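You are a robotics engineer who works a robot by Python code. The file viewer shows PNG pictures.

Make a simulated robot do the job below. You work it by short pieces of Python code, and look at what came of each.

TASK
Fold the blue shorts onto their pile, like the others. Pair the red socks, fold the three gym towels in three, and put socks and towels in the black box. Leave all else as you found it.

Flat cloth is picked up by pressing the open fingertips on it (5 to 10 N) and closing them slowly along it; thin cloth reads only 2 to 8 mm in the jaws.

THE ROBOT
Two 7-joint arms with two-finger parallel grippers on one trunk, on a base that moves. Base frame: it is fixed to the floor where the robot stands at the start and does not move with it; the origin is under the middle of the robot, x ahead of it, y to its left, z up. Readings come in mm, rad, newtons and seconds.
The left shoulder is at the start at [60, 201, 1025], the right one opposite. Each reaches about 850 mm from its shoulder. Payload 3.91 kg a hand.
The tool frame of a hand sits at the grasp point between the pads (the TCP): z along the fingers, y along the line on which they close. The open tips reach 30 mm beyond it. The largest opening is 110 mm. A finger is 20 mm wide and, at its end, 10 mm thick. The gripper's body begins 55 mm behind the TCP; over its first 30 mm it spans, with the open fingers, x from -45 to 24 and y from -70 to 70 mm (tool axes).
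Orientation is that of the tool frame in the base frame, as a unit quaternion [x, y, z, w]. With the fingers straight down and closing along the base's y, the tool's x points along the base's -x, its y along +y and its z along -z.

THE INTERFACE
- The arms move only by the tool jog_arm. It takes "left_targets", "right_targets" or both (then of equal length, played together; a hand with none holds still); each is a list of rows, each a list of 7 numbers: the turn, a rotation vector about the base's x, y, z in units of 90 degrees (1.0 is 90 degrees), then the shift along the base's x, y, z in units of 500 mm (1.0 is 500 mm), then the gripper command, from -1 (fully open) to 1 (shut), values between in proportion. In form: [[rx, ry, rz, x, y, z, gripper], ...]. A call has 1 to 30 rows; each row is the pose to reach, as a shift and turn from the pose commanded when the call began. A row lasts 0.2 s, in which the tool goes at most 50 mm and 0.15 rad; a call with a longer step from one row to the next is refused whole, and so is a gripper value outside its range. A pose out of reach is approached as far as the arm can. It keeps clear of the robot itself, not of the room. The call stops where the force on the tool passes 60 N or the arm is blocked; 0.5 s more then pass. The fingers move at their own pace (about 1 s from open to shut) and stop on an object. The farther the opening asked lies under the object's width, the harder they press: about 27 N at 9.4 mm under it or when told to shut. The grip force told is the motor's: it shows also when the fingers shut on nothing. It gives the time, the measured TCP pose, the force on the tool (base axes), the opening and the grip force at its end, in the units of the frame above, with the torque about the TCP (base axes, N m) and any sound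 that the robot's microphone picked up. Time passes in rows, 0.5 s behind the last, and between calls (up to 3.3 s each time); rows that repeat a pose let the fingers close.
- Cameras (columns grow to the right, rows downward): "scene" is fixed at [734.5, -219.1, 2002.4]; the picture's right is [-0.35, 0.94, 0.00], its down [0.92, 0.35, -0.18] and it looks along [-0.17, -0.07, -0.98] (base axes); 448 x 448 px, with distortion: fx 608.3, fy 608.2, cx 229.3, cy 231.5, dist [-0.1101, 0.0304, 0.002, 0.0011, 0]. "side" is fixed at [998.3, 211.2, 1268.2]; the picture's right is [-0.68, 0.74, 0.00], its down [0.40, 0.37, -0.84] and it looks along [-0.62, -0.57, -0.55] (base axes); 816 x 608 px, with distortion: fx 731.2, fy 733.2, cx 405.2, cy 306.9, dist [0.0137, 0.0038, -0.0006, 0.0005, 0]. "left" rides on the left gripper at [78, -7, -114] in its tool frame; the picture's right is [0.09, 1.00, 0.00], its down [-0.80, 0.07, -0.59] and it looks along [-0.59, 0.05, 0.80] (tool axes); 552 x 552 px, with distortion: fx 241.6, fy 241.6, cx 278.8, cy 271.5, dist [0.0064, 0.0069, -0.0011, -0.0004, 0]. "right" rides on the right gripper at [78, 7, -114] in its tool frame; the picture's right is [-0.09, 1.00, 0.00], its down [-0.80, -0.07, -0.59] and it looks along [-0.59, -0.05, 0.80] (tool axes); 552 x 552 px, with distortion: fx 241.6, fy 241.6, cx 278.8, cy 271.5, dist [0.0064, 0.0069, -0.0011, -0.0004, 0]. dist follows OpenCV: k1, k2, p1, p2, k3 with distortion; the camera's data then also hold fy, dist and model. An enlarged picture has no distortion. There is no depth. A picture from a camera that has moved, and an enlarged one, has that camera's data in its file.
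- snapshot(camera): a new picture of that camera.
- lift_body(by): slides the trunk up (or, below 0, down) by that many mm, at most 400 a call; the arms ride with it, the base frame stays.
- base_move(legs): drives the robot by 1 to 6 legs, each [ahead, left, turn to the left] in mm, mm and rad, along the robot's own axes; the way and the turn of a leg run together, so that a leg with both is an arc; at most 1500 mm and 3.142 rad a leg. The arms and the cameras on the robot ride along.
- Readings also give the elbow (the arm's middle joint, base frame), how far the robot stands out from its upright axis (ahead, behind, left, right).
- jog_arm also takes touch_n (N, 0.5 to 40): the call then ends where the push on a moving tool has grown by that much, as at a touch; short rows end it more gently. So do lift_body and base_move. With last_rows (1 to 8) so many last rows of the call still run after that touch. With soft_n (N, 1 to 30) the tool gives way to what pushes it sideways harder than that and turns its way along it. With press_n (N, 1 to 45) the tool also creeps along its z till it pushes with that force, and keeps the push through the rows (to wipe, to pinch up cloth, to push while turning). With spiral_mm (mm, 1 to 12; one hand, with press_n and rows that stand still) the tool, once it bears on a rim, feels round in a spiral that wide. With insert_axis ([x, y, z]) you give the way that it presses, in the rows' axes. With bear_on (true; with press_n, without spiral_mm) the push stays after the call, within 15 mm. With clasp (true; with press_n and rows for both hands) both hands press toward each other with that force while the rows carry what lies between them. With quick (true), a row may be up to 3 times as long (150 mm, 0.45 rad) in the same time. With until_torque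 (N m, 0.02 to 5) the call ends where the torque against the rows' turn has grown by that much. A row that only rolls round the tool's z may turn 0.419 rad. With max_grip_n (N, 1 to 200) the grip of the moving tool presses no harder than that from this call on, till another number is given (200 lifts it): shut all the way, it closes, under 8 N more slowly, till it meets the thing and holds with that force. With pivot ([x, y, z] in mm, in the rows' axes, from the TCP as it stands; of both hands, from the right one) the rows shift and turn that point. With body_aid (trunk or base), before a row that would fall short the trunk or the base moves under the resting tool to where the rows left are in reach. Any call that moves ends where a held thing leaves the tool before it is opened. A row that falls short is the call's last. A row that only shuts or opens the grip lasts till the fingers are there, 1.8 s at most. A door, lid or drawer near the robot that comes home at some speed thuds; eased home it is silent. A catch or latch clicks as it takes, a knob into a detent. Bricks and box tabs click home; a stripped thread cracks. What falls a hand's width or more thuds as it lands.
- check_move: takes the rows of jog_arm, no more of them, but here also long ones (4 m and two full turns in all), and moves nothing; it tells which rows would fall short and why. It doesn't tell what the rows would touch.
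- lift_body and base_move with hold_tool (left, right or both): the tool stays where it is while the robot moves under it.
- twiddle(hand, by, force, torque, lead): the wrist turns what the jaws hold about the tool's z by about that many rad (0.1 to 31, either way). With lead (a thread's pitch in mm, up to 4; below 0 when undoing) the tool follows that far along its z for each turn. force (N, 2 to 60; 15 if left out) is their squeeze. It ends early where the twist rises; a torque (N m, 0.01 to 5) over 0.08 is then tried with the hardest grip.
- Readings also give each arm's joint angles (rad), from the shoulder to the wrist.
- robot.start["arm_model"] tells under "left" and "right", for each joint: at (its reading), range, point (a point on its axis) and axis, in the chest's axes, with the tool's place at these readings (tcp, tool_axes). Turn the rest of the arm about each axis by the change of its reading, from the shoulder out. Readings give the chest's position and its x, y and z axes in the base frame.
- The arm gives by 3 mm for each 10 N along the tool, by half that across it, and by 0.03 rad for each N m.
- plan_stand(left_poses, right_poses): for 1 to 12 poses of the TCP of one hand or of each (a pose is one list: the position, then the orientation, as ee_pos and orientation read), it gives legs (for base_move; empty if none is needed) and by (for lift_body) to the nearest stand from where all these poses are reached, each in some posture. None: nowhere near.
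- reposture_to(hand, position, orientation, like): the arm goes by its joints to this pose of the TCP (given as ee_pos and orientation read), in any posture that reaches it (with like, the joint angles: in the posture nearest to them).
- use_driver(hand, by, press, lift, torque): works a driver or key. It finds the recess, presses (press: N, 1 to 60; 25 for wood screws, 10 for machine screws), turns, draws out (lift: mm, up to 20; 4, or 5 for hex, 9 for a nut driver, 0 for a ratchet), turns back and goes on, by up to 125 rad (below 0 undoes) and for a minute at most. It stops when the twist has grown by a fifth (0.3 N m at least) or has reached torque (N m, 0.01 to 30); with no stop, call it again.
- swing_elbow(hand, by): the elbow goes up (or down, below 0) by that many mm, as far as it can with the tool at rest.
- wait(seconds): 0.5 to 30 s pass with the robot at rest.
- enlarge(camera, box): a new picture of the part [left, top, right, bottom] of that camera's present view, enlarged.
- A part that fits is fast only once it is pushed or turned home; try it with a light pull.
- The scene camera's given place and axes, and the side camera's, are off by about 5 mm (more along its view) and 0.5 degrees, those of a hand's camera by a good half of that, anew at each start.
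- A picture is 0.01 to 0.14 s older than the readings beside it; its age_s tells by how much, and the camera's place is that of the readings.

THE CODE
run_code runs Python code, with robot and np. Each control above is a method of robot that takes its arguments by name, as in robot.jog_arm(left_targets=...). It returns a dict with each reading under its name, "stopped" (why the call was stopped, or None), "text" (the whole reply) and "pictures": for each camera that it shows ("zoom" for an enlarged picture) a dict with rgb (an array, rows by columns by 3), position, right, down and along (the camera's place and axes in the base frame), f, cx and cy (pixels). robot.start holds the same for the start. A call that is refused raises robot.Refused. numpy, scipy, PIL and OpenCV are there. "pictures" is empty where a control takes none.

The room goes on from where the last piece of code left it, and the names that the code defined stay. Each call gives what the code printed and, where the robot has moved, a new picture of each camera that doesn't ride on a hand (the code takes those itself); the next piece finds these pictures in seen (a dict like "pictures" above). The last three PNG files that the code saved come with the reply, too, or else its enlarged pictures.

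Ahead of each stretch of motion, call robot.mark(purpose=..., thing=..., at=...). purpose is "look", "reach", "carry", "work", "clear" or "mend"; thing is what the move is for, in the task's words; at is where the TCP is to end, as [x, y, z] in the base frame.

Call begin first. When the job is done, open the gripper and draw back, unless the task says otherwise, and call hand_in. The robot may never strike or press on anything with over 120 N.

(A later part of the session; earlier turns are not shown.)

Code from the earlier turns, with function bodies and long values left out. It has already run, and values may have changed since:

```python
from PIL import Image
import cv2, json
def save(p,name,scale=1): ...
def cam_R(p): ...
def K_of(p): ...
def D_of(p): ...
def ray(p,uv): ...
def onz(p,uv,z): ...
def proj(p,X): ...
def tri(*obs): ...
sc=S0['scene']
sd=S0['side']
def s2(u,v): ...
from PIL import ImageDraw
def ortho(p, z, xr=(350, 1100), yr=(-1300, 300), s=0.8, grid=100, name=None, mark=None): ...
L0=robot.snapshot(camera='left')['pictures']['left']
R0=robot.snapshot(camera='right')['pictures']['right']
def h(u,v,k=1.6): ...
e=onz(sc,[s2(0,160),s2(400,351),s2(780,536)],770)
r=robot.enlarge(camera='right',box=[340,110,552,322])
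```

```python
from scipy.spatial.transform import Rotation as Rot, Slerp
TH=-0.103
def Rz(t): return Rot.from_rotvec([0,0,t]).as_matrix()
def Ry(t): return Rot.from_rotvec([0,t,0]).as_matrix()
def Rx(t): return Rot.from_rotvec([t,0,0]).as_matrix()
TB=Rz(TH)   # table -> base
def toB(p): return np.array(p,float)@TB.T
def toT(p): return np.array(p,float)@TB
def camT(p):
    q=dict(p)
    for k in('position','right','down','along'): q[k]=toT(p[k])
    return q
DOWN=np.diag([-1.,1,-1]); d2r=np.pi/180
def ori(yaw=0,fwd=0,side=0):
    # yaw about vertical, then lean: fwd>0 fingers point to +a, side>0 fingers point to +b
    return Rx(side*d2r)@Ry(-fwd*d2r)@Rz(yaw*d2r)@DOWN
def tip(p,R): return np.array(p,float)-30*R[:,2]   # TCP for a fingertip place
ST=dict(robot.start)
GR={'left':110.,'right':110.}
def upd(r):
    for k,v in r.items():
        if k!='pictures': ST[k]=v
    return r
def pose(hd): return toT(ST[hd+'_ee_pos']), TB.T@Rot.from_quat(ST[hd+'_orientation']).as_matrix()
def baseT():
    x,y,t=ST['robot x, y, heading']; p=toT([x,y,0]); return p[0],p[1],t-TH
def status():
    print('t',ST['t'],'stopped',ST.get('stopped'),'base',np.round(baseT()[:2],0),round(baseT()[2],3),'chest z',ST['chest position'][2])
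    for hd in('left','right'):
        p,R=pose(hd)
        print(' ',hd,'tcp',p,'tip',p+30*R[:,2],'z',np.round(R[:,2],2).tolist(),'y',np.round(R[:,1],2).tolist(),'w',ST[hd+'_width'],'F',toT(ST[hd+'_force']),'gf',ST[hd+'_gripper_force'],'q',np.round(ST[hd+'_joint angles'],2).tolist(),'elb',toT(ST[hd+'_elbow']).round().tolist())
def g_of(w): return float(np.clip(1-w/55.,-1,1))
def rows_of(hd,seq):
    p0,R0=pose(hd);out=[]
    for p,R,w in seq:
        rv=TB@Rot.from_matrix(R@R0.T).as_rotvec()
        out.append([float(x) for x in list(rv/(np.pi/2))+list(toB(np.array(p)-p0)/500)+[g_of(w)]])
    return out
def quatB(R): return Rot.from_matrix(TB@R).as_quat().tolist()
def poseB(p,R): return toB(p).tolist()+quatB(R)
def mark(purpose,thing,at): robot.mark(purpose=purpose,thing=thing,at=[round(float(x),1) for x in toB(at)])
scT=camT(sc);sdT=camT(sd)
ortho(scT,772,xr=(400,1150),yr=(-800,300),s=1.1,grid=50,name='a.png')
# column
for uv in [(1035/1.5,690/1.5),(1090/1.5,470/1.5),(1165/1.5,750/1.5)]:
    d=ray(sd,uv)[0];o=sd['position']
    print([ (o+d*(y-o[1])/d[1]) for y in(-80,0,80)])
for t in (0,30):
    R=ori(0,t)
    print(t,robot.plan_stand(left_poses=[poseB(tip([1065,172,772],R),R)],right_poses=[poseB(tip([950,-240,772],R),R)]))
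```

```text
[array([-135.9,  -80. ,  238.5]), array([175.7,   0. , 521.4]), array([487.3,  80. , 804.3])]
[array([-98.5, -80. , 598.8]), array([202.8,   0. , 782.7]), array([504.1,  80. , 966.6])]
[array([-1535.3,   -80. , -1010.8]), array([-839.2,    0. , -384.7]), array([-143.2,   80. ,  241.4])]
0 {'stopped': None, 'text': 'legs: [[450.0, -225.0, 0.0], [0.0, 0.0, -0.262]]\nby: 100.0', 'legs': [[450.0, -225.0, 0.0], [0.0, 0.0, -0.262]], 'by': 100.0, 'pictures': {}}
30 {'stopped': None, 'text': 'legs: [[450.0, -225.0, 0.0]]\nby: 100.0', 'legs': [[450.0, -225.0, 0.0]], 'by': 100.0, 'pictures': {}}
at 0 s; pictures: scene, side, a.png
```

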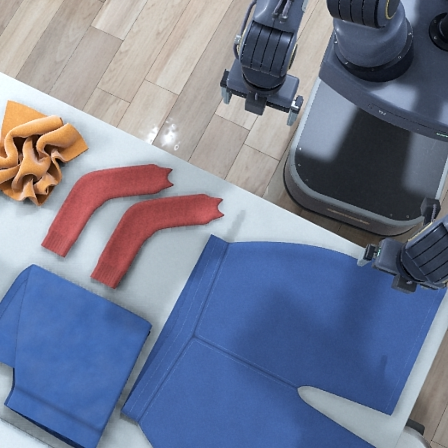

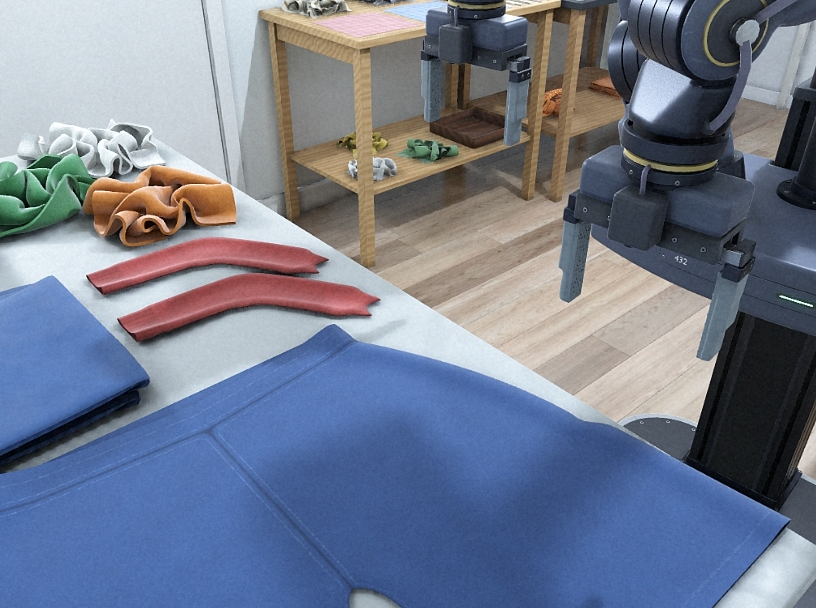

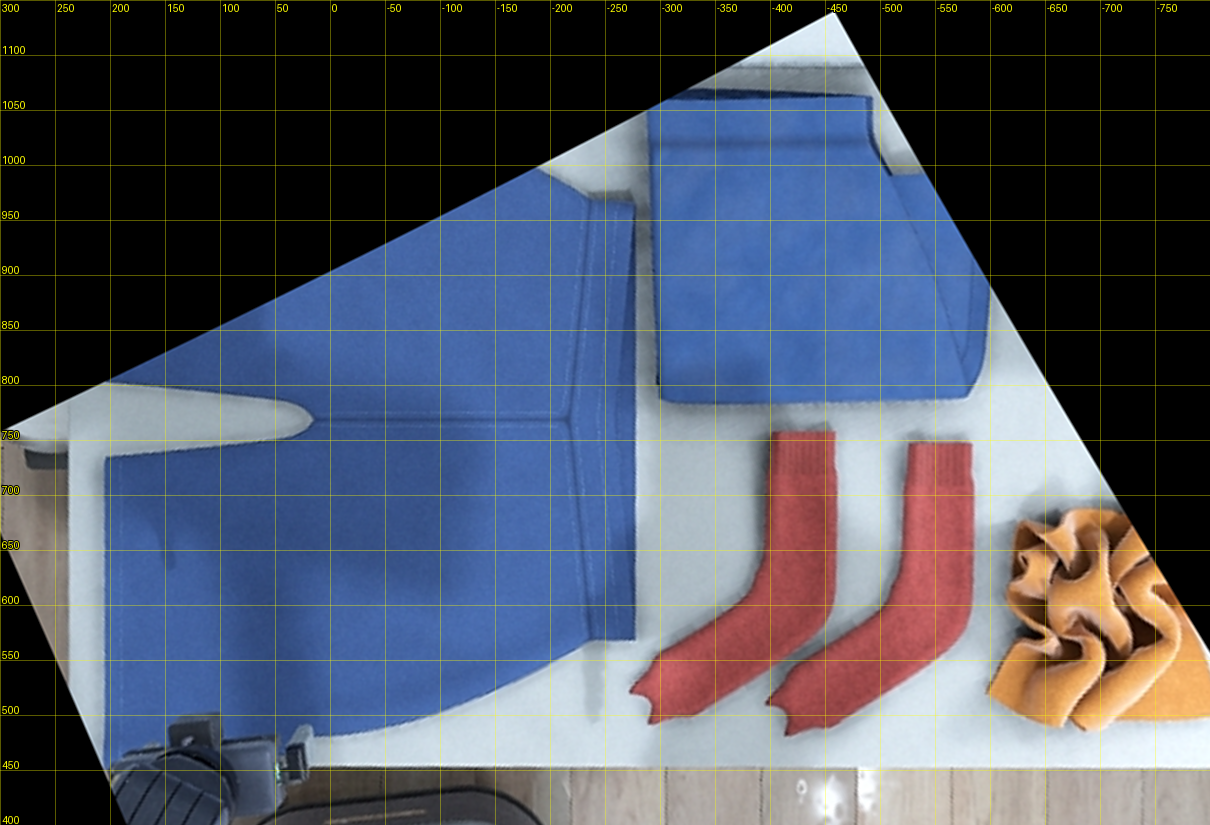

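```python
from scipy.interpolate import PchipInterpolator
def plan(keys,v=40,wv=0.13,ease=True,nmin=1):
    """keys: {hand:[(p,R,w),...]} equal lengths; smooth path from present pose. returns {hand: seq}"""
    hs=list(keys);K={}
    for hd in hs:
        p0,R0=pose(hd);l=[(p0,R0,GR[hd])]
        for p,R,w in keys[hd]:
            l.append((l[-1][0] if p is None else np.array(p,float),l[-1][1] if R is None else R,l[-1][2] if w is None else w))
        K[hd]=l
    n=len(K[hs[0]]);s=[0]
    for i in range(1,n):
        c=max(max(np.linalg.norm(K[hd][i][0]-K[hd][i-1][0])/v,Rot.from_matrix(K[hd][i][1]@K[hd][i-1][1].T).magnitude()/wv) for hd in hs)
        s.append(s[-1]+max(c,0.3))
    s=np.array(s);N=max(nmin,int(np.ceil(s[-1])))
    F={}
    for hd in hs:
        P=np.array([k[0] for k in K[hd]])
        F[hd]=(PchipInterpolator(s,P),Slerp(s,Rot.from_matrix(np.array([k[1] for k in K[hd]]))),np.array([k[2] for k in K[hd]]))
    while True:
        wts=np.ones(N)
        if ease and N>=4: wts[0]=wts[-1]=0.45
        if ease and N>=8: wts[0]=wts[-1]=0.35;wts[1]=wts[-2]=0.75
        u=np.clip(np.cumsum(wts)/wts.sum()*s[-1],0,s[-1])
        out={};ok=True
        for hd in hs:
            P=F[hd][0](u);RR=F[hd][1](u);W=np.interp(u,s,F[hd][2])
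            Pa=np.vstack([K[hd][0][0],P]);Ra=Rot.concatenate([Rot.from_matrix(K[hd][0][1]),RR])
            if np.linalg.norm(np.diff(Pa,axis=0),axis=1).max()>min(48,v*1.12) or (Ra[1:]*Ra[:-1].inv()).magnitude().max()>min(0.145,wv*1.12): ok=False
            out[hd]=[(P[i],RR[i].as_matrix(),W[i]) for i in range(N)]
        if ok: return out
        N+=1
def check(seqs):
    n=len(next(iter(seqs.values())));idx=sorted(set(np.linspace(0,n-1,min(n,30)).round().astype(int)))
    r=robot.check_move(**{hd+'_targets':rows_of(hd,[q[i] for i in idx]) for hd,q in seqs.items()})
    print('check',n,'rows:',r['text']);return r
LAST={}
def run(seqs,quiet=False,**kw):
    n=len(next(iter(seqs.values())));m=int(np.ceil(n/30));per=int(np.ceil(n/m))
    for i in range(0,n,per):
        r=robot.jog_arm(**{hd+'_targets':rows_of(hd,q[i:i+per]) for hd,q in seqs.items()},**kw);upd(r)
        for hd,q in seqs.items(): GR[hd]=float(q[min(n,i+per)-1][2])
        LAST['r']=r
        if r['stopped']:
            print('STOPPED',r['stopped']);break
    extra=[l for l in r['text'].split('\n') if not any(l.startswith(k+':') for k in robot.start.keys())]
    if extra: print('  note:',extra)
    if not quiet: status()
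    return r
def go(left=None,right=None,v=40,wv=0.13,ease=True,nmin=1,dry=False,chk=False,**kw):
    keys={hd:k for hd,k in(('left',left),('right',right)) if k is not None}
    seqs=plan(keys,v,wv,ease,nmin)
    if dry: check(seqs);return seqs
    return run(seqs,**kw)
def drive(a,b,head=0.,**kw):
    a0,b0,h0=baseT();dt=head-h0
    d=(Rz(-(h0+dt/2))@np.array([a-a0,b-b0,0]))[:2]/np.sinc(dt/2/np.pi)
    r=upd(robot.base_move(legs=[[float(d[0]),float(d[1]),float(dt)]],**kw));LAST['r']=r
    if r['stopped']: print('STOPPED',r['text'])
    return r
def snap(c): return camT(robot.snapshot(camera=c)['pictures'][c])
mark('reach','blue shorts',[1050,172,800])
upd(robot.lift_body(by=70))
drive(310,-95)
status()
R30=ori(0,30)
q=go(left=[([1020,172,900],R30,60)],right=[([920,-240,900],R30,60)],dry=True)
q=go(left=[(tip([1065,172,772],R30),R30,60)],right=[(tip([950,-240,772],R30),R30,60)],dry=True)
```

```text
t 3.9 stopped None base [308. -96.] -0.01 chest z 1094.6
  left tcp [ 820.1  -85.8 1034.6] tip [ 819.9  -85.8 1004.6] z [-0.0, 0.0, -1.0] y [0.01, 1.0, 0.0] w 109.9 F [-0.   0.1  0. ] gf 0.0 q [-0.53, 0.79, -0.11, 1.34, -0.26, 1.18, 0.56] elb [576.0, 72.0, 1359.0]
  right tcp [ 623.6 -407.4 1066.8] tip [ 623.5 -407.4 1036.8] z [-0.0, 0.0, -1.0] y [0.01, 1.0, 0.0] w 109.9 F [0.2 0.  0.3] gf 0.1 q [0.15, -0.06, -0.0, 2.07, -0.39, 1.11, 0.02] elb [343.0, -409.0, 1413.0]
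check 11 rows: every row is in reach
check 12 rows: every row is in reach
at 4 s; pictures: scene, side
```

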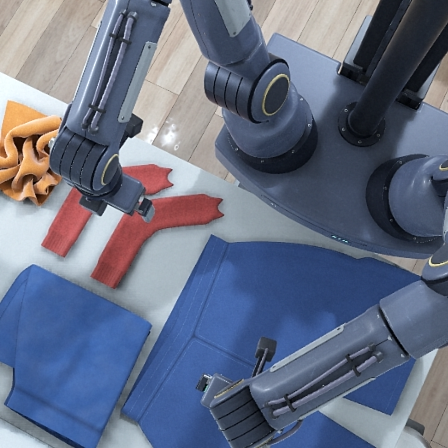

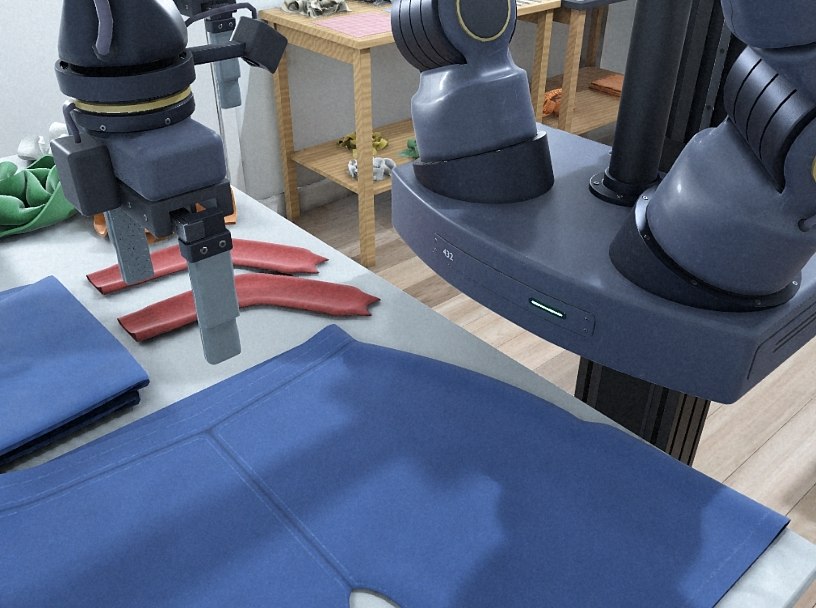

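```python
R1=snap('right');L1=snap('left')
mark('reach','blue shorts',[1050,172,800])
go(left=[([1000,172,920],R30,50)],right=[([890,-240,920],R30,50)])
R2=snap('right');L2=snap('left')
save(L2,'a.png',1.6);save(R2,'b.png',1.6);save(R1,'c.png',1.6)
```

```text
note: ["left joints allow a turn about the tool's z of: [3.491, -3.84]", "right joints allow a turn about the tool's z of: [3.84, -4.189]"]
t 7.1 stopped None base [308. -96.] -0.01 chest z 1094.6
  left tcp [998.9 172.8 919.6] tip [1013.9  172.9  893.6] z [0.5, 0.0, -0.87] y [0.0, 1.0, 0.0] w 50.0 F [-0.1 -0.   0.1] gf 0.0 q [0.05, 0.93, -0.13, 1.24, -0.37, 0.43, 0.11] elb [639.0, 186.0, 1280.0]
  right tcp [ 888.9 -239.   920.4] tip [ 903.9 -239.1  894.4] z [0.5, -0.0, -0.87] y [0.0, 1.0, -0.0] w 50.0 F [-0.5  0.  -0.1] gf 0.1 q [-0.34, 0.82, -0.28, 1.72, -0.95, 0.25, 0.98] elb [595.0, -300.0, 1340.0]
at 7 s; pictures: scene, side, a.png, b.png, c.png
```

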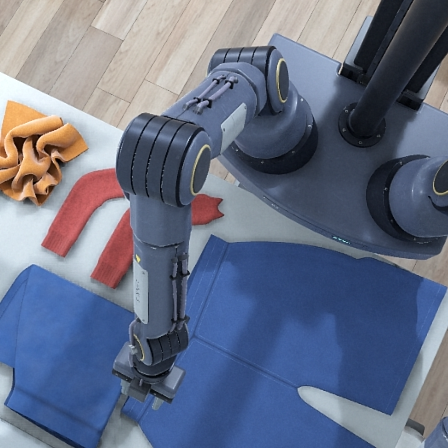

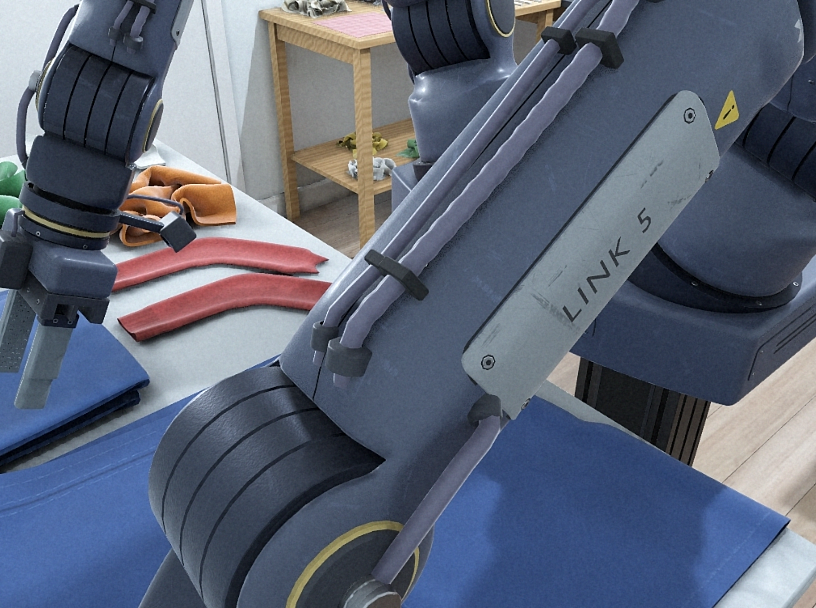

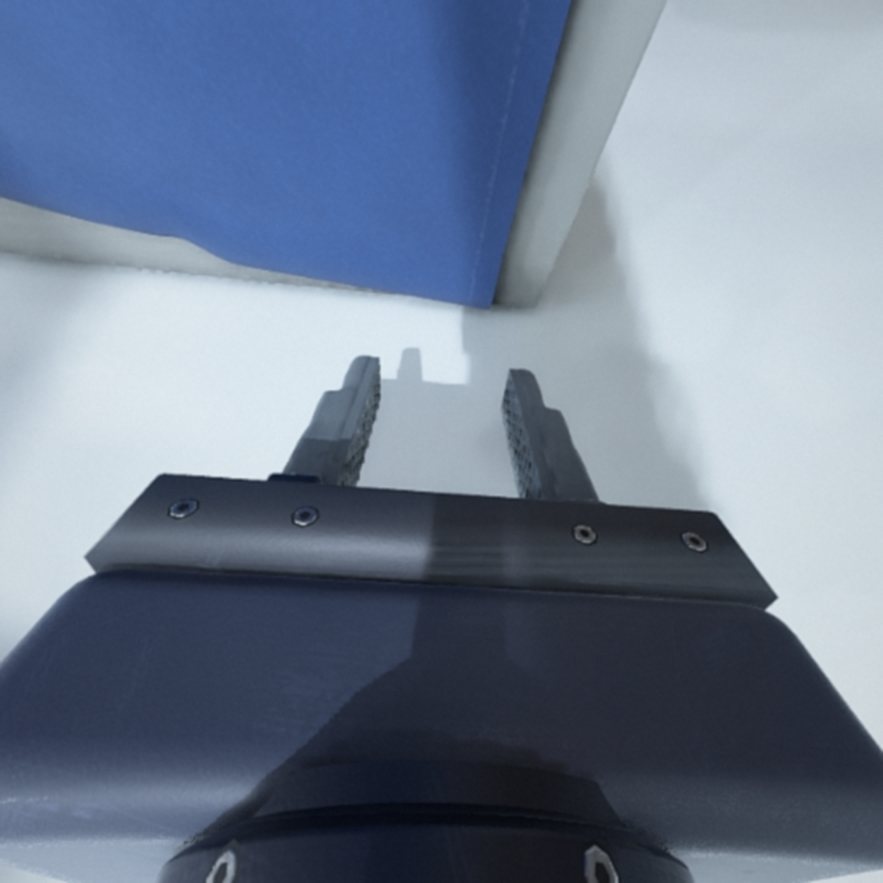

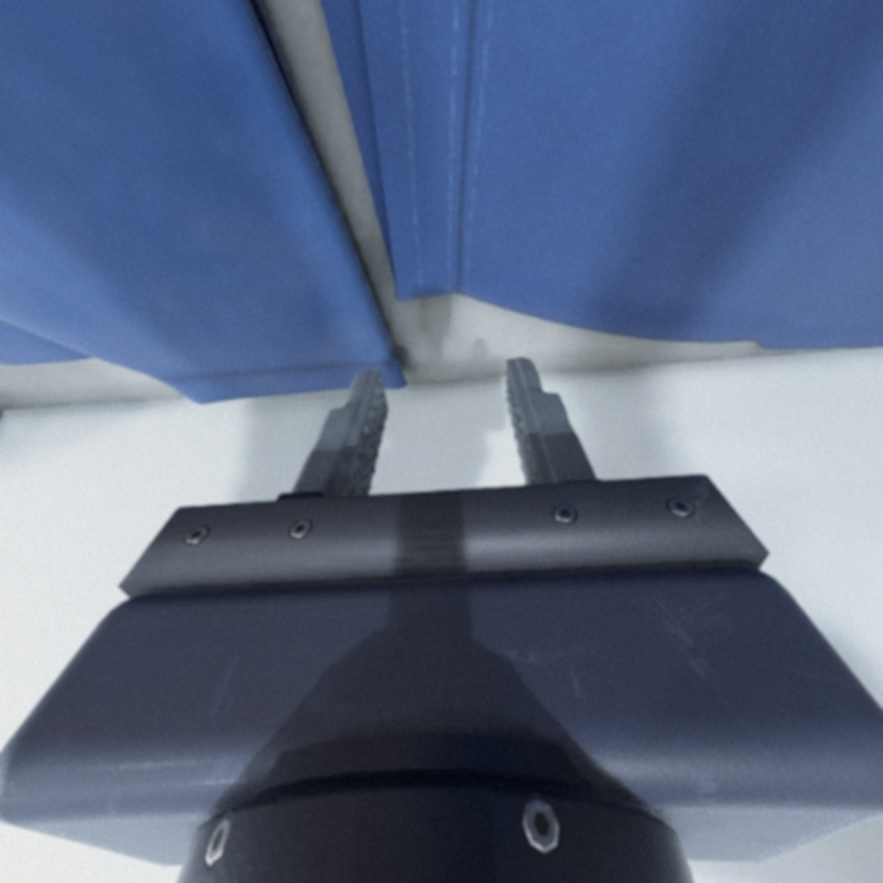

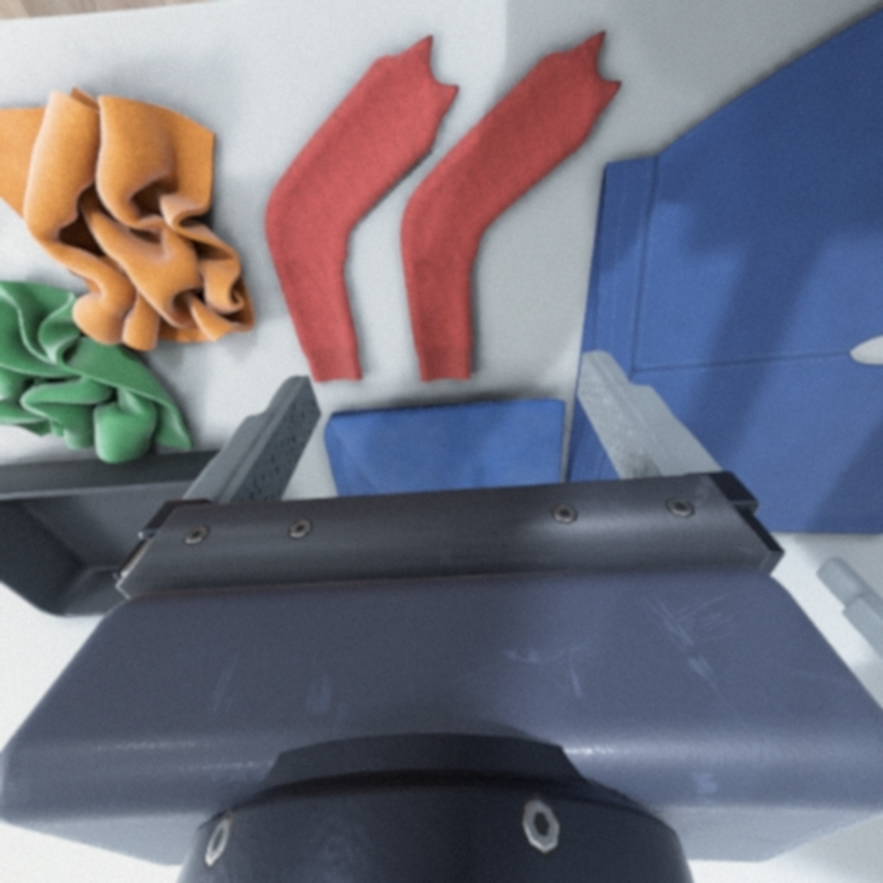

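```python
R0T=camT(R0);L0T=camT(L0)
print('far waist corner',tri((R2,h(397,300)),(scT,s2(267,905))), onz(R2,h(397,300),772))
print('near waist corner',tri((R1,h(607,163)),(R0T,h(449,476))),tri((R1,h(607,163)),(scT,s2(466,516))))
print('sock toe',tri((R1,h(604,31)),(R0T,h(438,418))),tri((R1,h(604,31)),(scT,s2(490,436))))
print('crotch',tri((R1,h(850,353)),(scT,s2(655,853))),tri((R1,h(850,353)),(sdT,(352,590))))
print('hem corner',onz(L2,h(491,308),772),onz(L2,h(540,306),768))
print('wall foot',onz(L0T,h(700,455),0),onz(L0T,h(700,470),60))
# fingertip check
for nm,p,hd in(('L',L2,'left'),('R',R2,'right')):
    P,R=pose(hd)
    pts=[P+R@np.array([x,y,30]) for x in(10,-10) for y in(-25,25)]
    print(nm,(proj(p,pts)+0.5)*1.6-0.5)
ortho(L2,772,xr=(850,1150),yr=(-100,300),s=2.2,grid=50,name='a.png')
ortho(R2,772,xr=(800,1150),yr=(-550,0),s=2,grid=50,name='b.png')
ortho(R1,772,xr=(420,1150),yr=(-1100,100),s=1,grid=50,name='c.png')
```

```text
far waist corner (array([ 960.7, -273.2,  794.5]), [0.2, 0.2]) [ 984.4 -278.3  772. ]
near waist corner (array([ 569.2, -268.5,  788.3]), [0.6, 0.6]) (array([ 570.5, -272.2,  798.1]), [2.0, 2.0])
sock toe (array([ 492.4, -281.2,  785.3]), [0.3, 0.3]) (array([ 495.6, -286.5,  803.3]), [0.8, 0.8])
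crotch (array([767.2,  12. , 793.3]), [0.6, 0.6]) (array([772.1,  23.5, 783.1]), [1.7, 1.7])
hem corner [1101.5  207.8  772. ] [1099.4  245.2  768. ]
wall foot [1131.2 1119.2    0. ] [1154.1 1098.6   60. ]
L [[388.4 355.9]
 [511.1 365.6]
 [388.6 398.5]
 [502.6 406.9]]
R [[385.5 363.2]
 [508.2 353. ]
 [393.8 404.6]
 [508.  395.8]]
at 7 s; pictures: a.png, b.png, c.png
```

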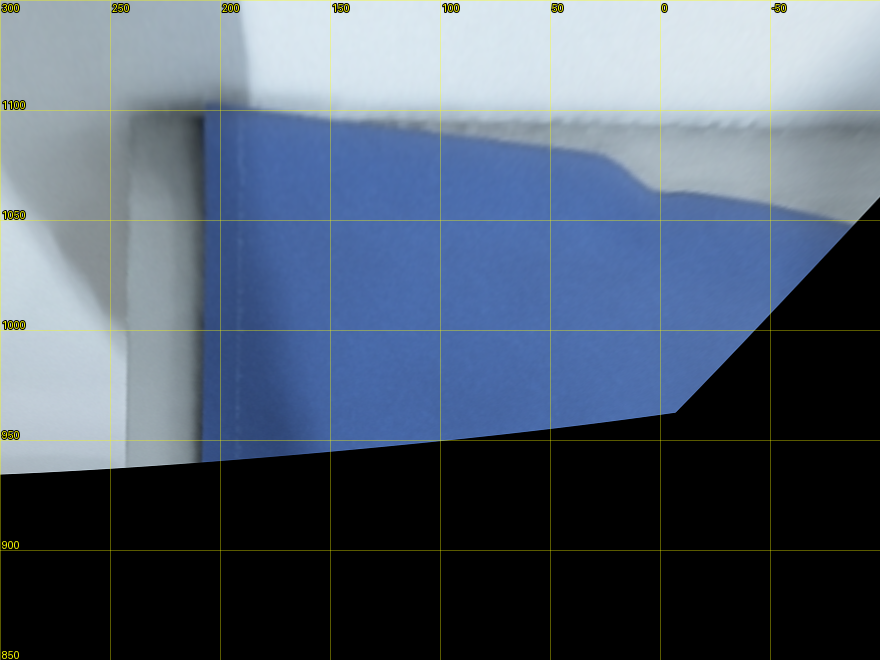

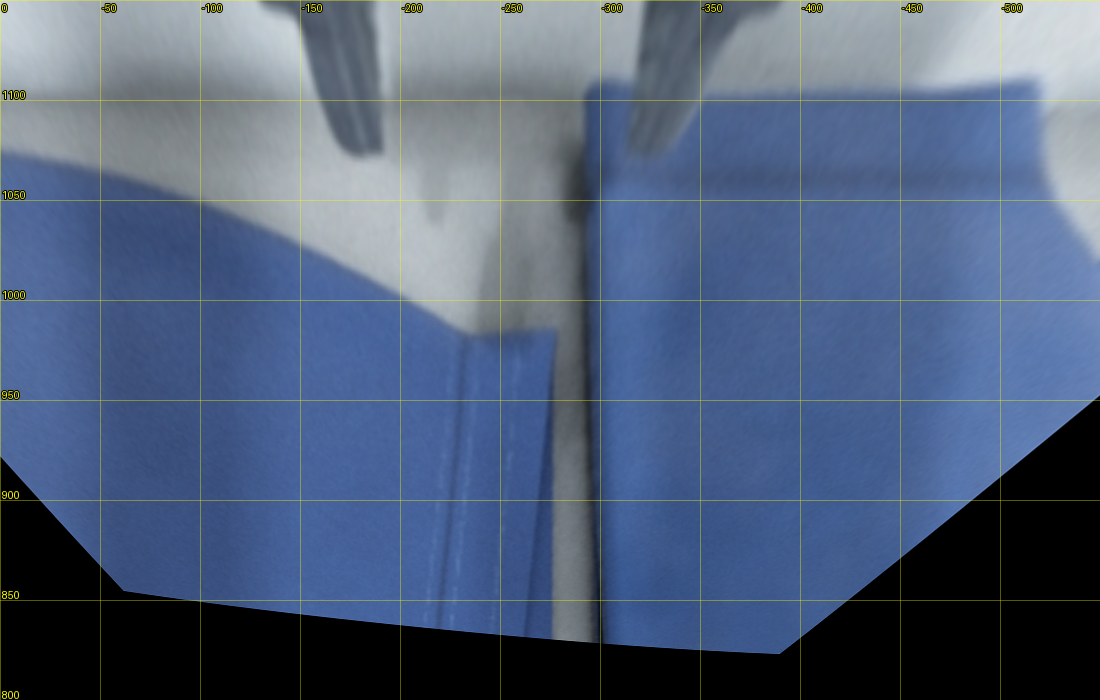

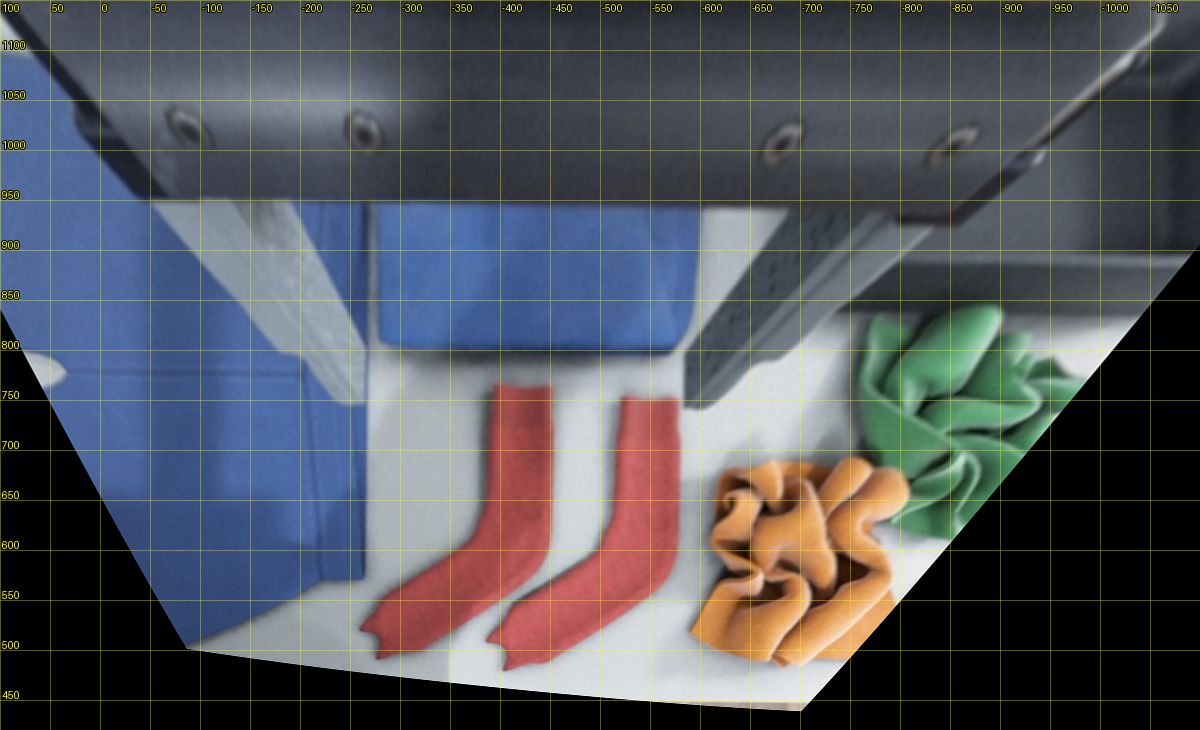

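```python
print(onz(L2,h(491,308),788),onz(R2,h(397,300),790))
R25=ori(0,25)
def hold(hds,n,w=None): return {hd:[(pose(hd)[0],pose(hd)[1],GR[hd] if w is None else w)]*n for hd in hds}
mark('reach','blue shorts',tip([1066,168,790],R25))
go(left=[(tip([1056,168,830],R25),R25,50),(tip([1062,168,800],R25),R25,50)],right=[(tip([940,-236,830],R25),R25,50),(tip([946,-236,800],R25),R25,50)],v=30)
run(hold(['left','right'],7),press_n=7)
L3=snap('left');R3=snap('right')
save(L3,'a.png',1.6);save(R3,'b.png',1.6)
```

```text
[1083.9  204.5  788. ] [ 965.4 -274.3  790. ]
  note: ["left joints allow a turn about the tool's z of: [3.316, -3.491]", "right joints allow a turn about the tool's z of: [3.665, -4.014]"]
t 9.3 stopped None base [308. -96.] -0.01 chest z 1094.6
  left tcp [1049.5  168.3  828.5] tip [1062.2  168.2  801.4] z [0.43, -0.0, -0.9] y [0.0, 1.0, -0.0] w 50.0 F [-0.   0.4 -0.1] gf 0.0 q [0.13, 1.27, -0.07, 0.8, -0.34, 0.6, 0.04] elb [690.0, 175.0, 1173.0]
  right tcp [ 933.2 -236.5  827.6] tip [ 945.9 -236.5  800.5] z [0.43, 0.0, -0.9] y [0.0, 1.0, 0.0] w 50.0 F [-0.3 -0.   0.1] gf 0.1 q [-0.17, 1.09, -0.15, 1.44, -0.87, 0.3, 0.84] elb [659.0, -306.0, 1257.0]
  note: ['left_mean force: [-0.27, 0.23, 0.34]', 'right_mean force: [-0.5, 0.06, 0.34]', "left joints allow a turn about the tool's z of: [3.316, -3.316]", "right joints allow a turn about the tool's z of: [3.665, -4.014]"]
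t 11.1 stopped None base [308. -96.] -0.01 chest z 1094.7
  left tcp [1057.1  167.9  813.3] tip [1069.9  167.8  786.2] z [0.43, -0.0, -0.9] y [-0.0, 1.0, -0.0] w 50.0 F [-1.4 -0.   2.7] gf 0.1 q [0.14, 1.34, -0.06, 0.71, -0.33, 0.62, 0.02] elb [695.0, 172.0, 1153.0]
  right tcp [ 938.8 -236.6  814.5] tip [ 951.6 -236.7  787.4] z [0.43, -0.0, -0.9] y [0.0, 1.0, -0.0] w 50.0 F [-1.3 -0.3  2.3] gf 0.4 q [-0.16, 1.14, -0.15, 1.4, -0.87, 0.3, 0.83] elb [666.0, -304.0, 1245.0]
at 11 s; pictures: scene, side, a.png, b.png
```

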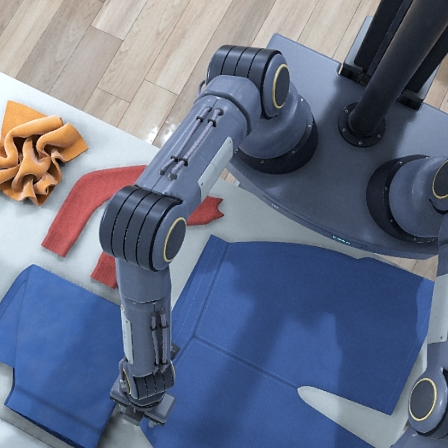

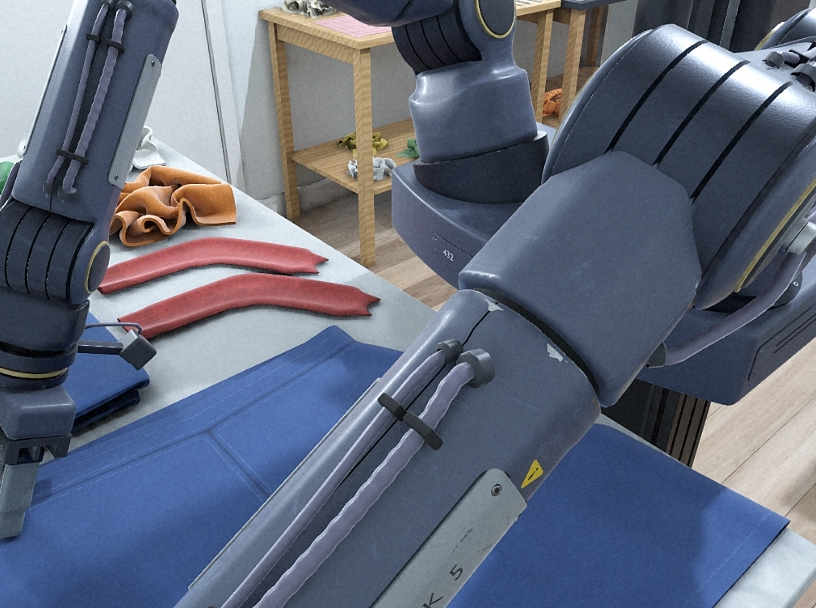

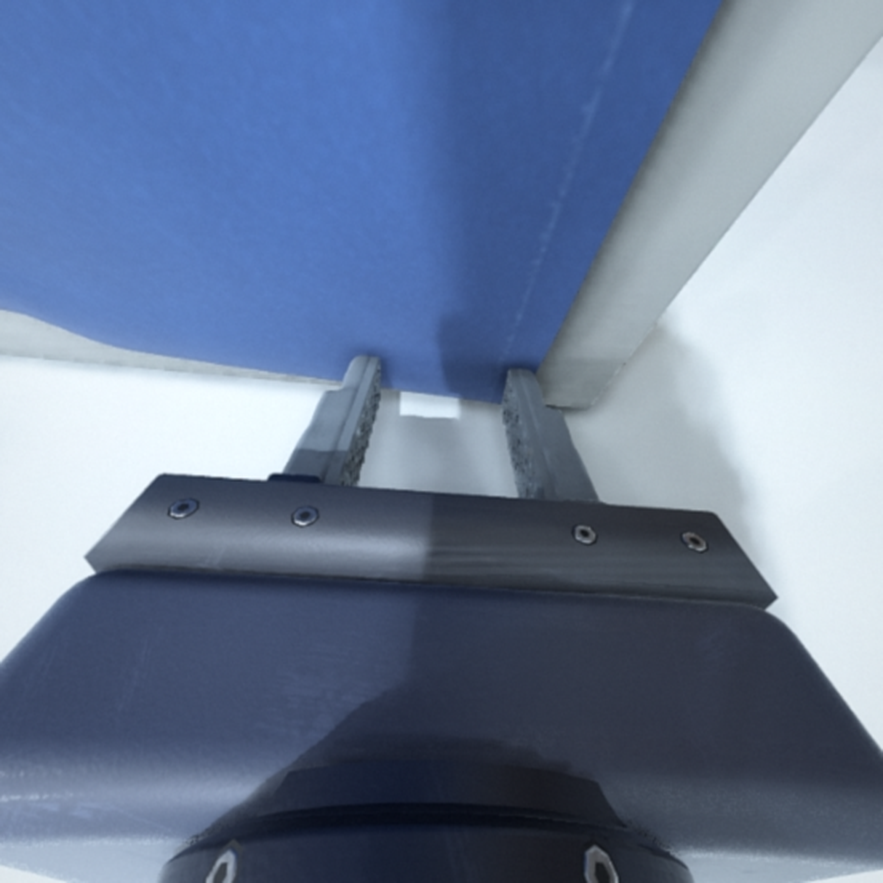

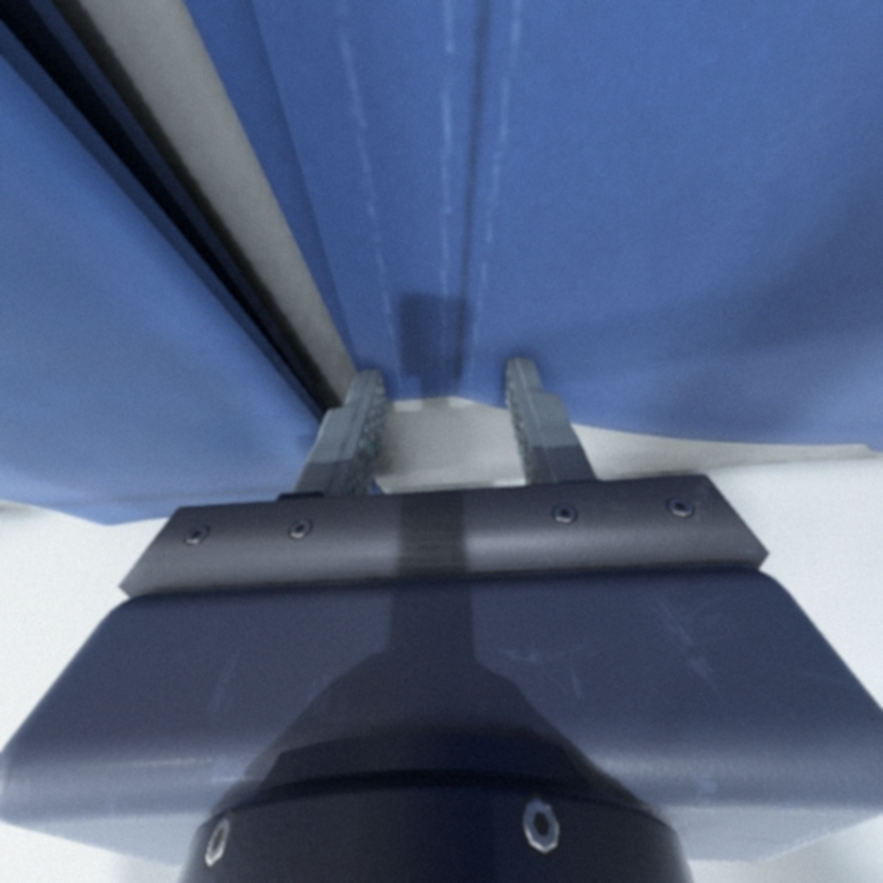

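```python
def pinch(shift,pre=4,step=4.5,press=8,post=2,**kw):
    """shift: {hand: vector the TCP moves while closing}"""
    n=int(np.ceil(max(GR[hd] for hd in shift)/step));seqs={}
    for hd,d in shift.items():
        p,R=pose(hd);w0=GR[hd];d=np.array(d,float)
        l=[(p,R,w0)]*pre
        for i in range(1,n+1):
            w=w0*(1-i/n)
            l.append((p+d*min(1,(i-0.5)/n*1.05),R,w if w>7 else 0))
        l+=[(p+d,R,0)]*post
        seqs[hd]=l
    return run(seqs,press_n=press,**kw)
mark('reach','blue shorts',pose('left')[0])
pinch({'left':[0,-20,0],'right':[0,20,0]})
L3=snap('left');R3=snap('right')
save(L3,'a.png',1.6);save(R3,'b.png',1.6)
```

```text
note: ['left_mean force: [-0.75, 2.43, 8.8]', 'right_mean force: [-1.19, -2.19, 8.54]', "left joints allow a turn about the tool's z of: [3.316, -3.316]", "right joints allow a turn about the tool's z of: [3.665, -4.014]"]
t 15.3 stopped None base [308. -96.] -0.01 chest z 1094.6
  left tcp [1059.7  149.8  812.8] tip [1072.6  149.8  785.7] z [0.43, 0.0, -0.9] y [-0.0, 1.0, 0.0] w 7.8 F [-1.   2.3  8.8] gf 17.3 q [0.1, 1.36, -0.08, 0.7, -0.34, 0.62, 0.06] elb [697.0, 160.0, 1151.0]
  right tcp [ 941.5 -216.5  814. ] tip [ 954.4 -216.6  786.9] z [0.43, -0.0, -0.9] y [-0.0, 1.0, -0.0] w 10.4 F [-0.9 -2.4  8. ] gf 25.1 q [-0.2, 1.16, -0.16, 1.37, -0.86, 0.31, 0.86] elb [667.0, -288.0, 1242.0]
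at 15 s; pictures: scene, side, a.png, b.png
```

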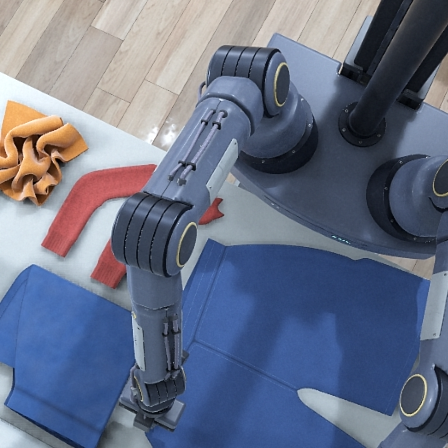

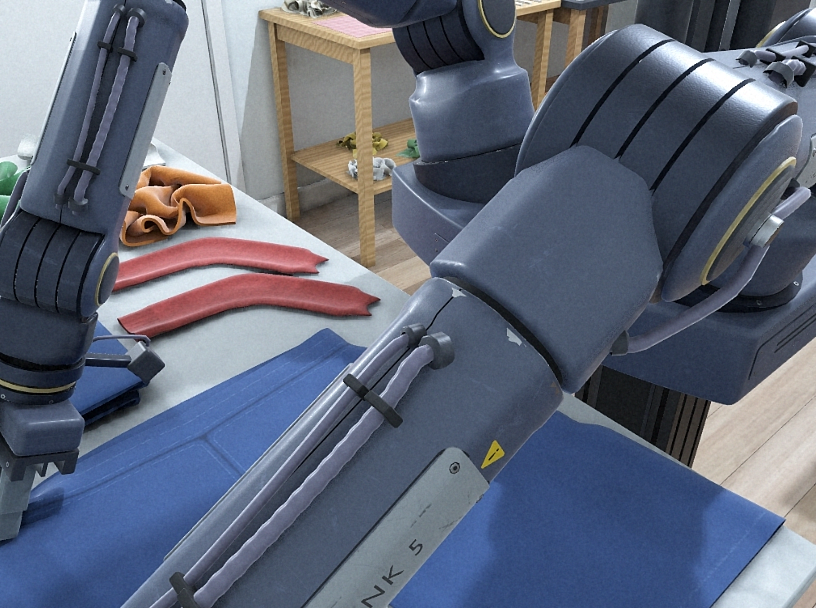

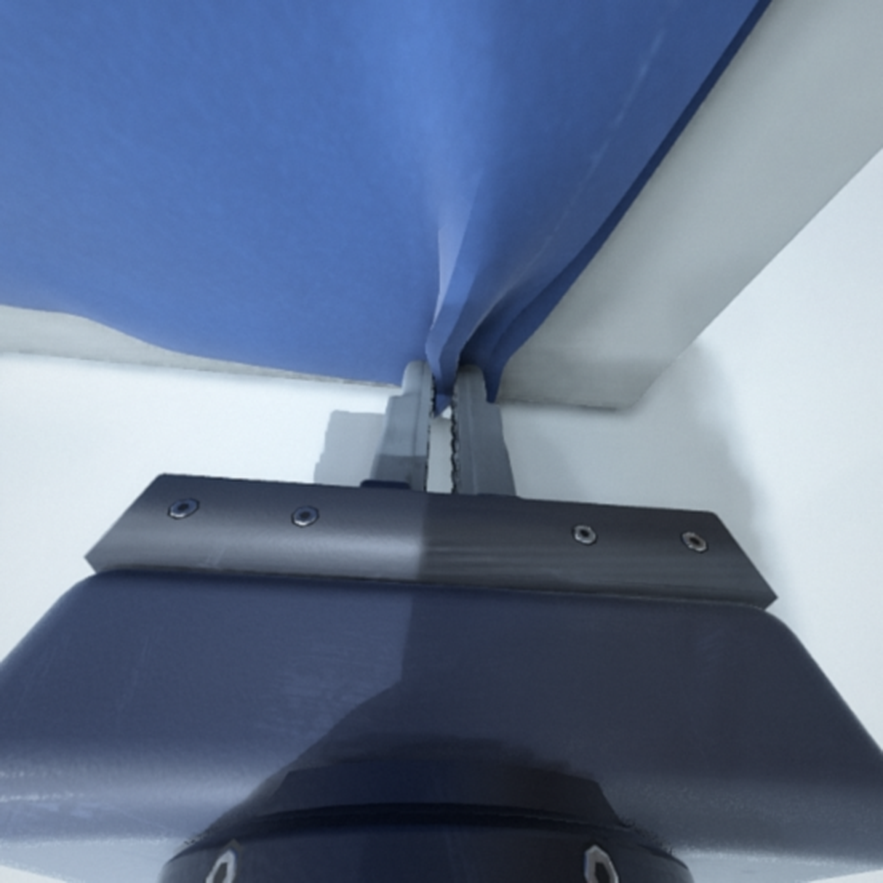

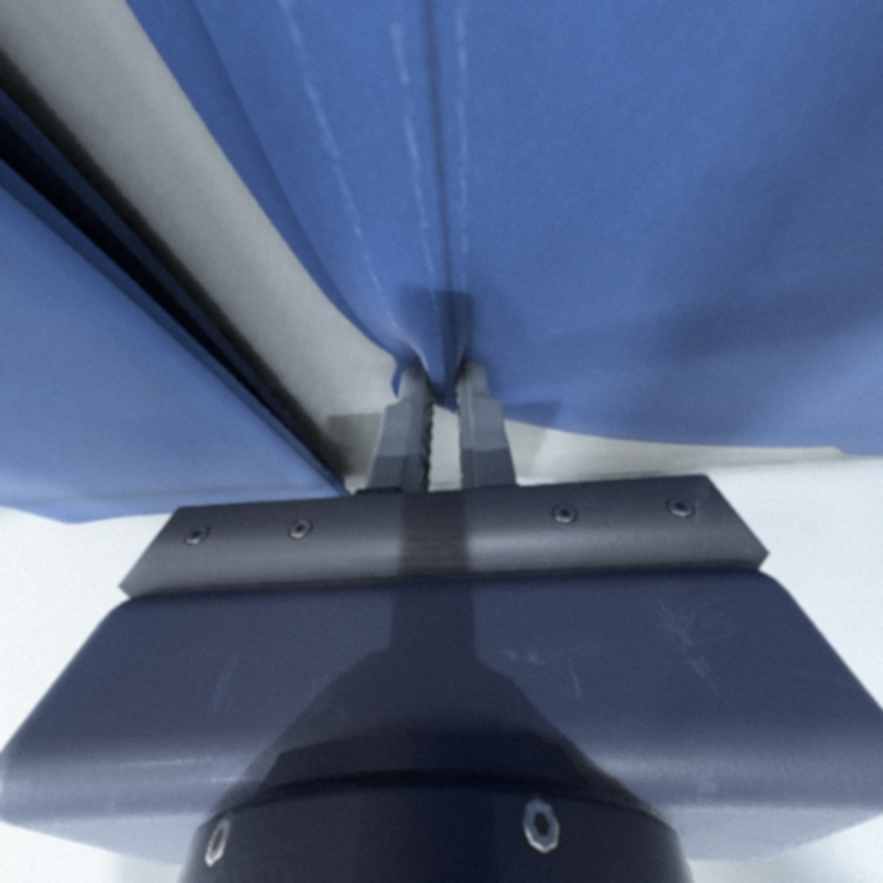

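```python
def arc(a0,r,phi,k=0.8,z0=787): return a0+r*np.cos(phi*d2r), z0+k*r*np.sin(phi*d2r)
kl=[];kr=[]
for phi in(12,30,55):
    a,z=arc(767,303,phi);kl.append((tip([a,150,z],R25),R25,0))
    a,z=arc(767,185,phi);kr.append((tip([a,-216,z],R25),R25,0))
mark('work','blue shorts',kl[-1][0])
go(left=kl,right=kr,v=30)
L3=snap('left');R3=snap('right')
save(L3,'a.png',1.3);save(R3,'b.png',1.3)
```

```text
note: ["left joints allow a turn about the tool's z of: [3.665, -3.84]", "right joints allow a turn about the tool's z of: [3.665, -4.189]"]
t 17.9 stopped None base [308. -96.] -0.01 chest z 1094.6
  left tcp [ 926.3  148.  1008.6] tip [938.8 147.9 981.3] z [0.42, -0.0, -0.91] y [-0.0, 1.0, -0.01] w 4.1 F [-0.6 -0.6 -0.9] gf 7.6 q [-0.09, 0.64, -0.16, 1.47, -0.37, 0.61, 0.18] elb [571.0, 181.0, 1355.0]
  right tcp [ 860.7 -215.7  931.7] tip [ 873.3 -215.8  904.5] z [0.42, -0.0, -0.91] y [0.0, 1.0, 0.0] w 10.4 F [-0.2  0.5 -0.5] gf 24.8 q [-0.34, 0.77, -0.18, 1.74, -0.84, 0.39, 0.9] elb [584.0, -308.0, 1350.0]
at 19 s; pictures: scene, side, a.png, b.png
```

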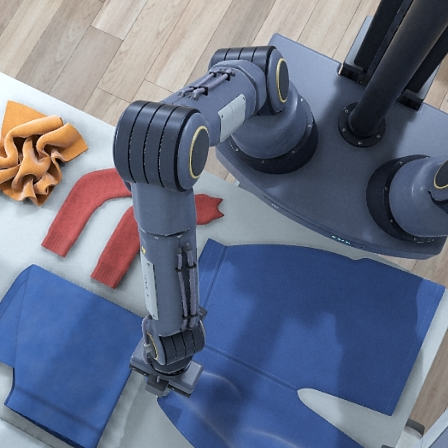

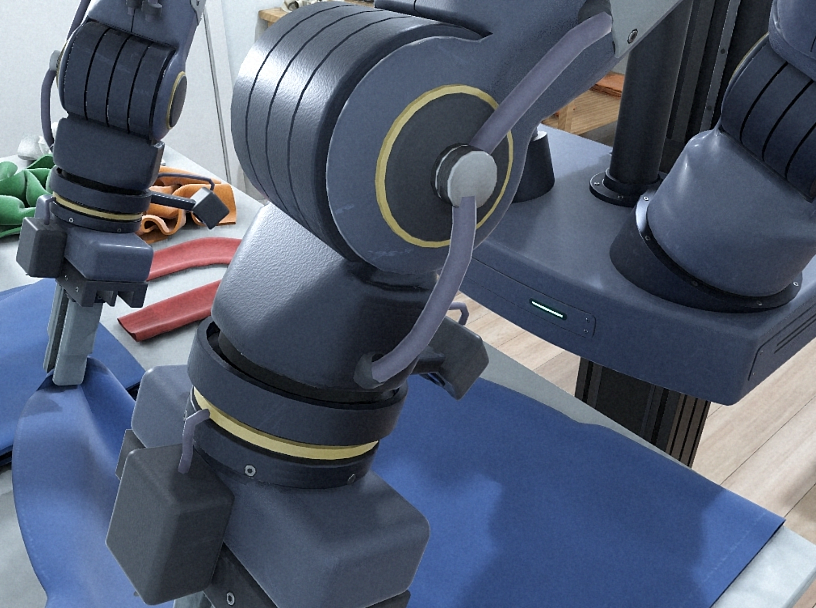

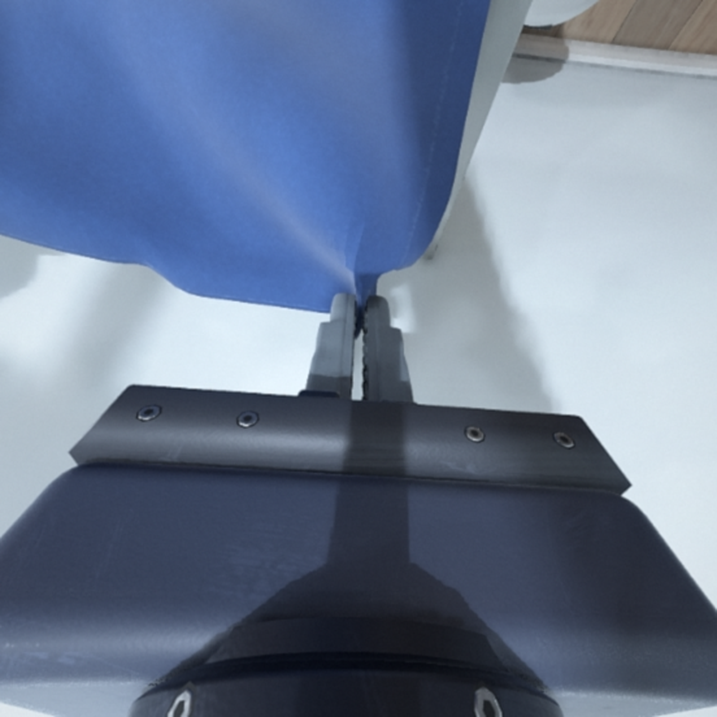

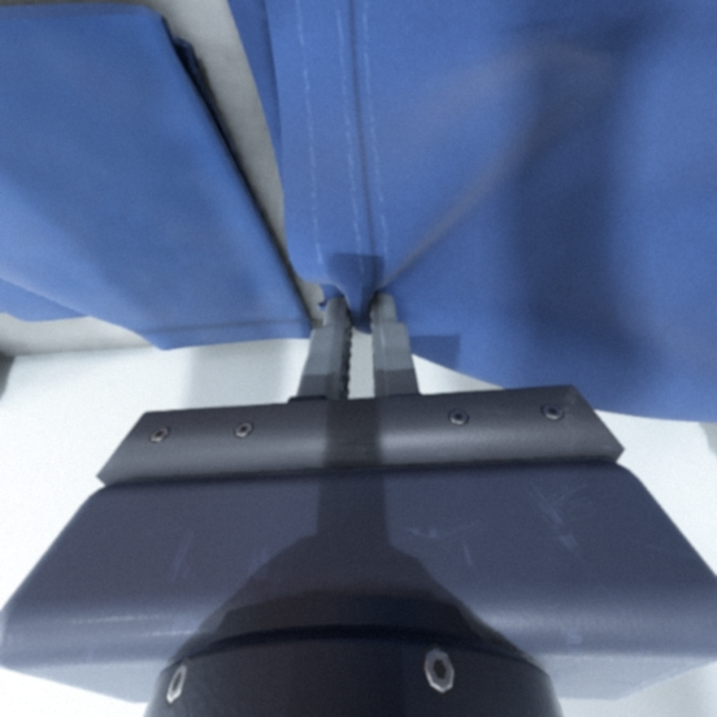

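```python
mark('work','blue shorts',pose('left')[0]-[215,0,0])
drive(93,-96,baseT()[2])
status()
```

```text
t 20.8 stopped None base [ 92. -94.] -0.011 chest z 1094.6
  left tcp [ 710.9  148.1 1008.8] tip [723.5 147.9 981.5] z [0.42, -0.01, -0.91] y [-0.0, 1.0, -0.01] w 4.1 F [-0.4 -0.3 -0.8] gf 7.2 q [-0.09, 0.64, -0.16, 1.47, -0.37, 0.61, 0.18] elb [356.0, 182.0, 1355.0]
  right tcp [ 644.2 -215.   931.9] tip [ 656.8 -215.   904.7] z [0.42, -0.0, -0.91] y [0.01, 1.0, 0.0] w 10.4 F [-0.1  0.5 -0.7] gf 25.5 q [-0.35, 0.77, -0.18, 1.75, -0.84, 0.39, 0.9] elb [367.0, -307.0, 1351.0]
at 21 s; pictures: scene, side
```

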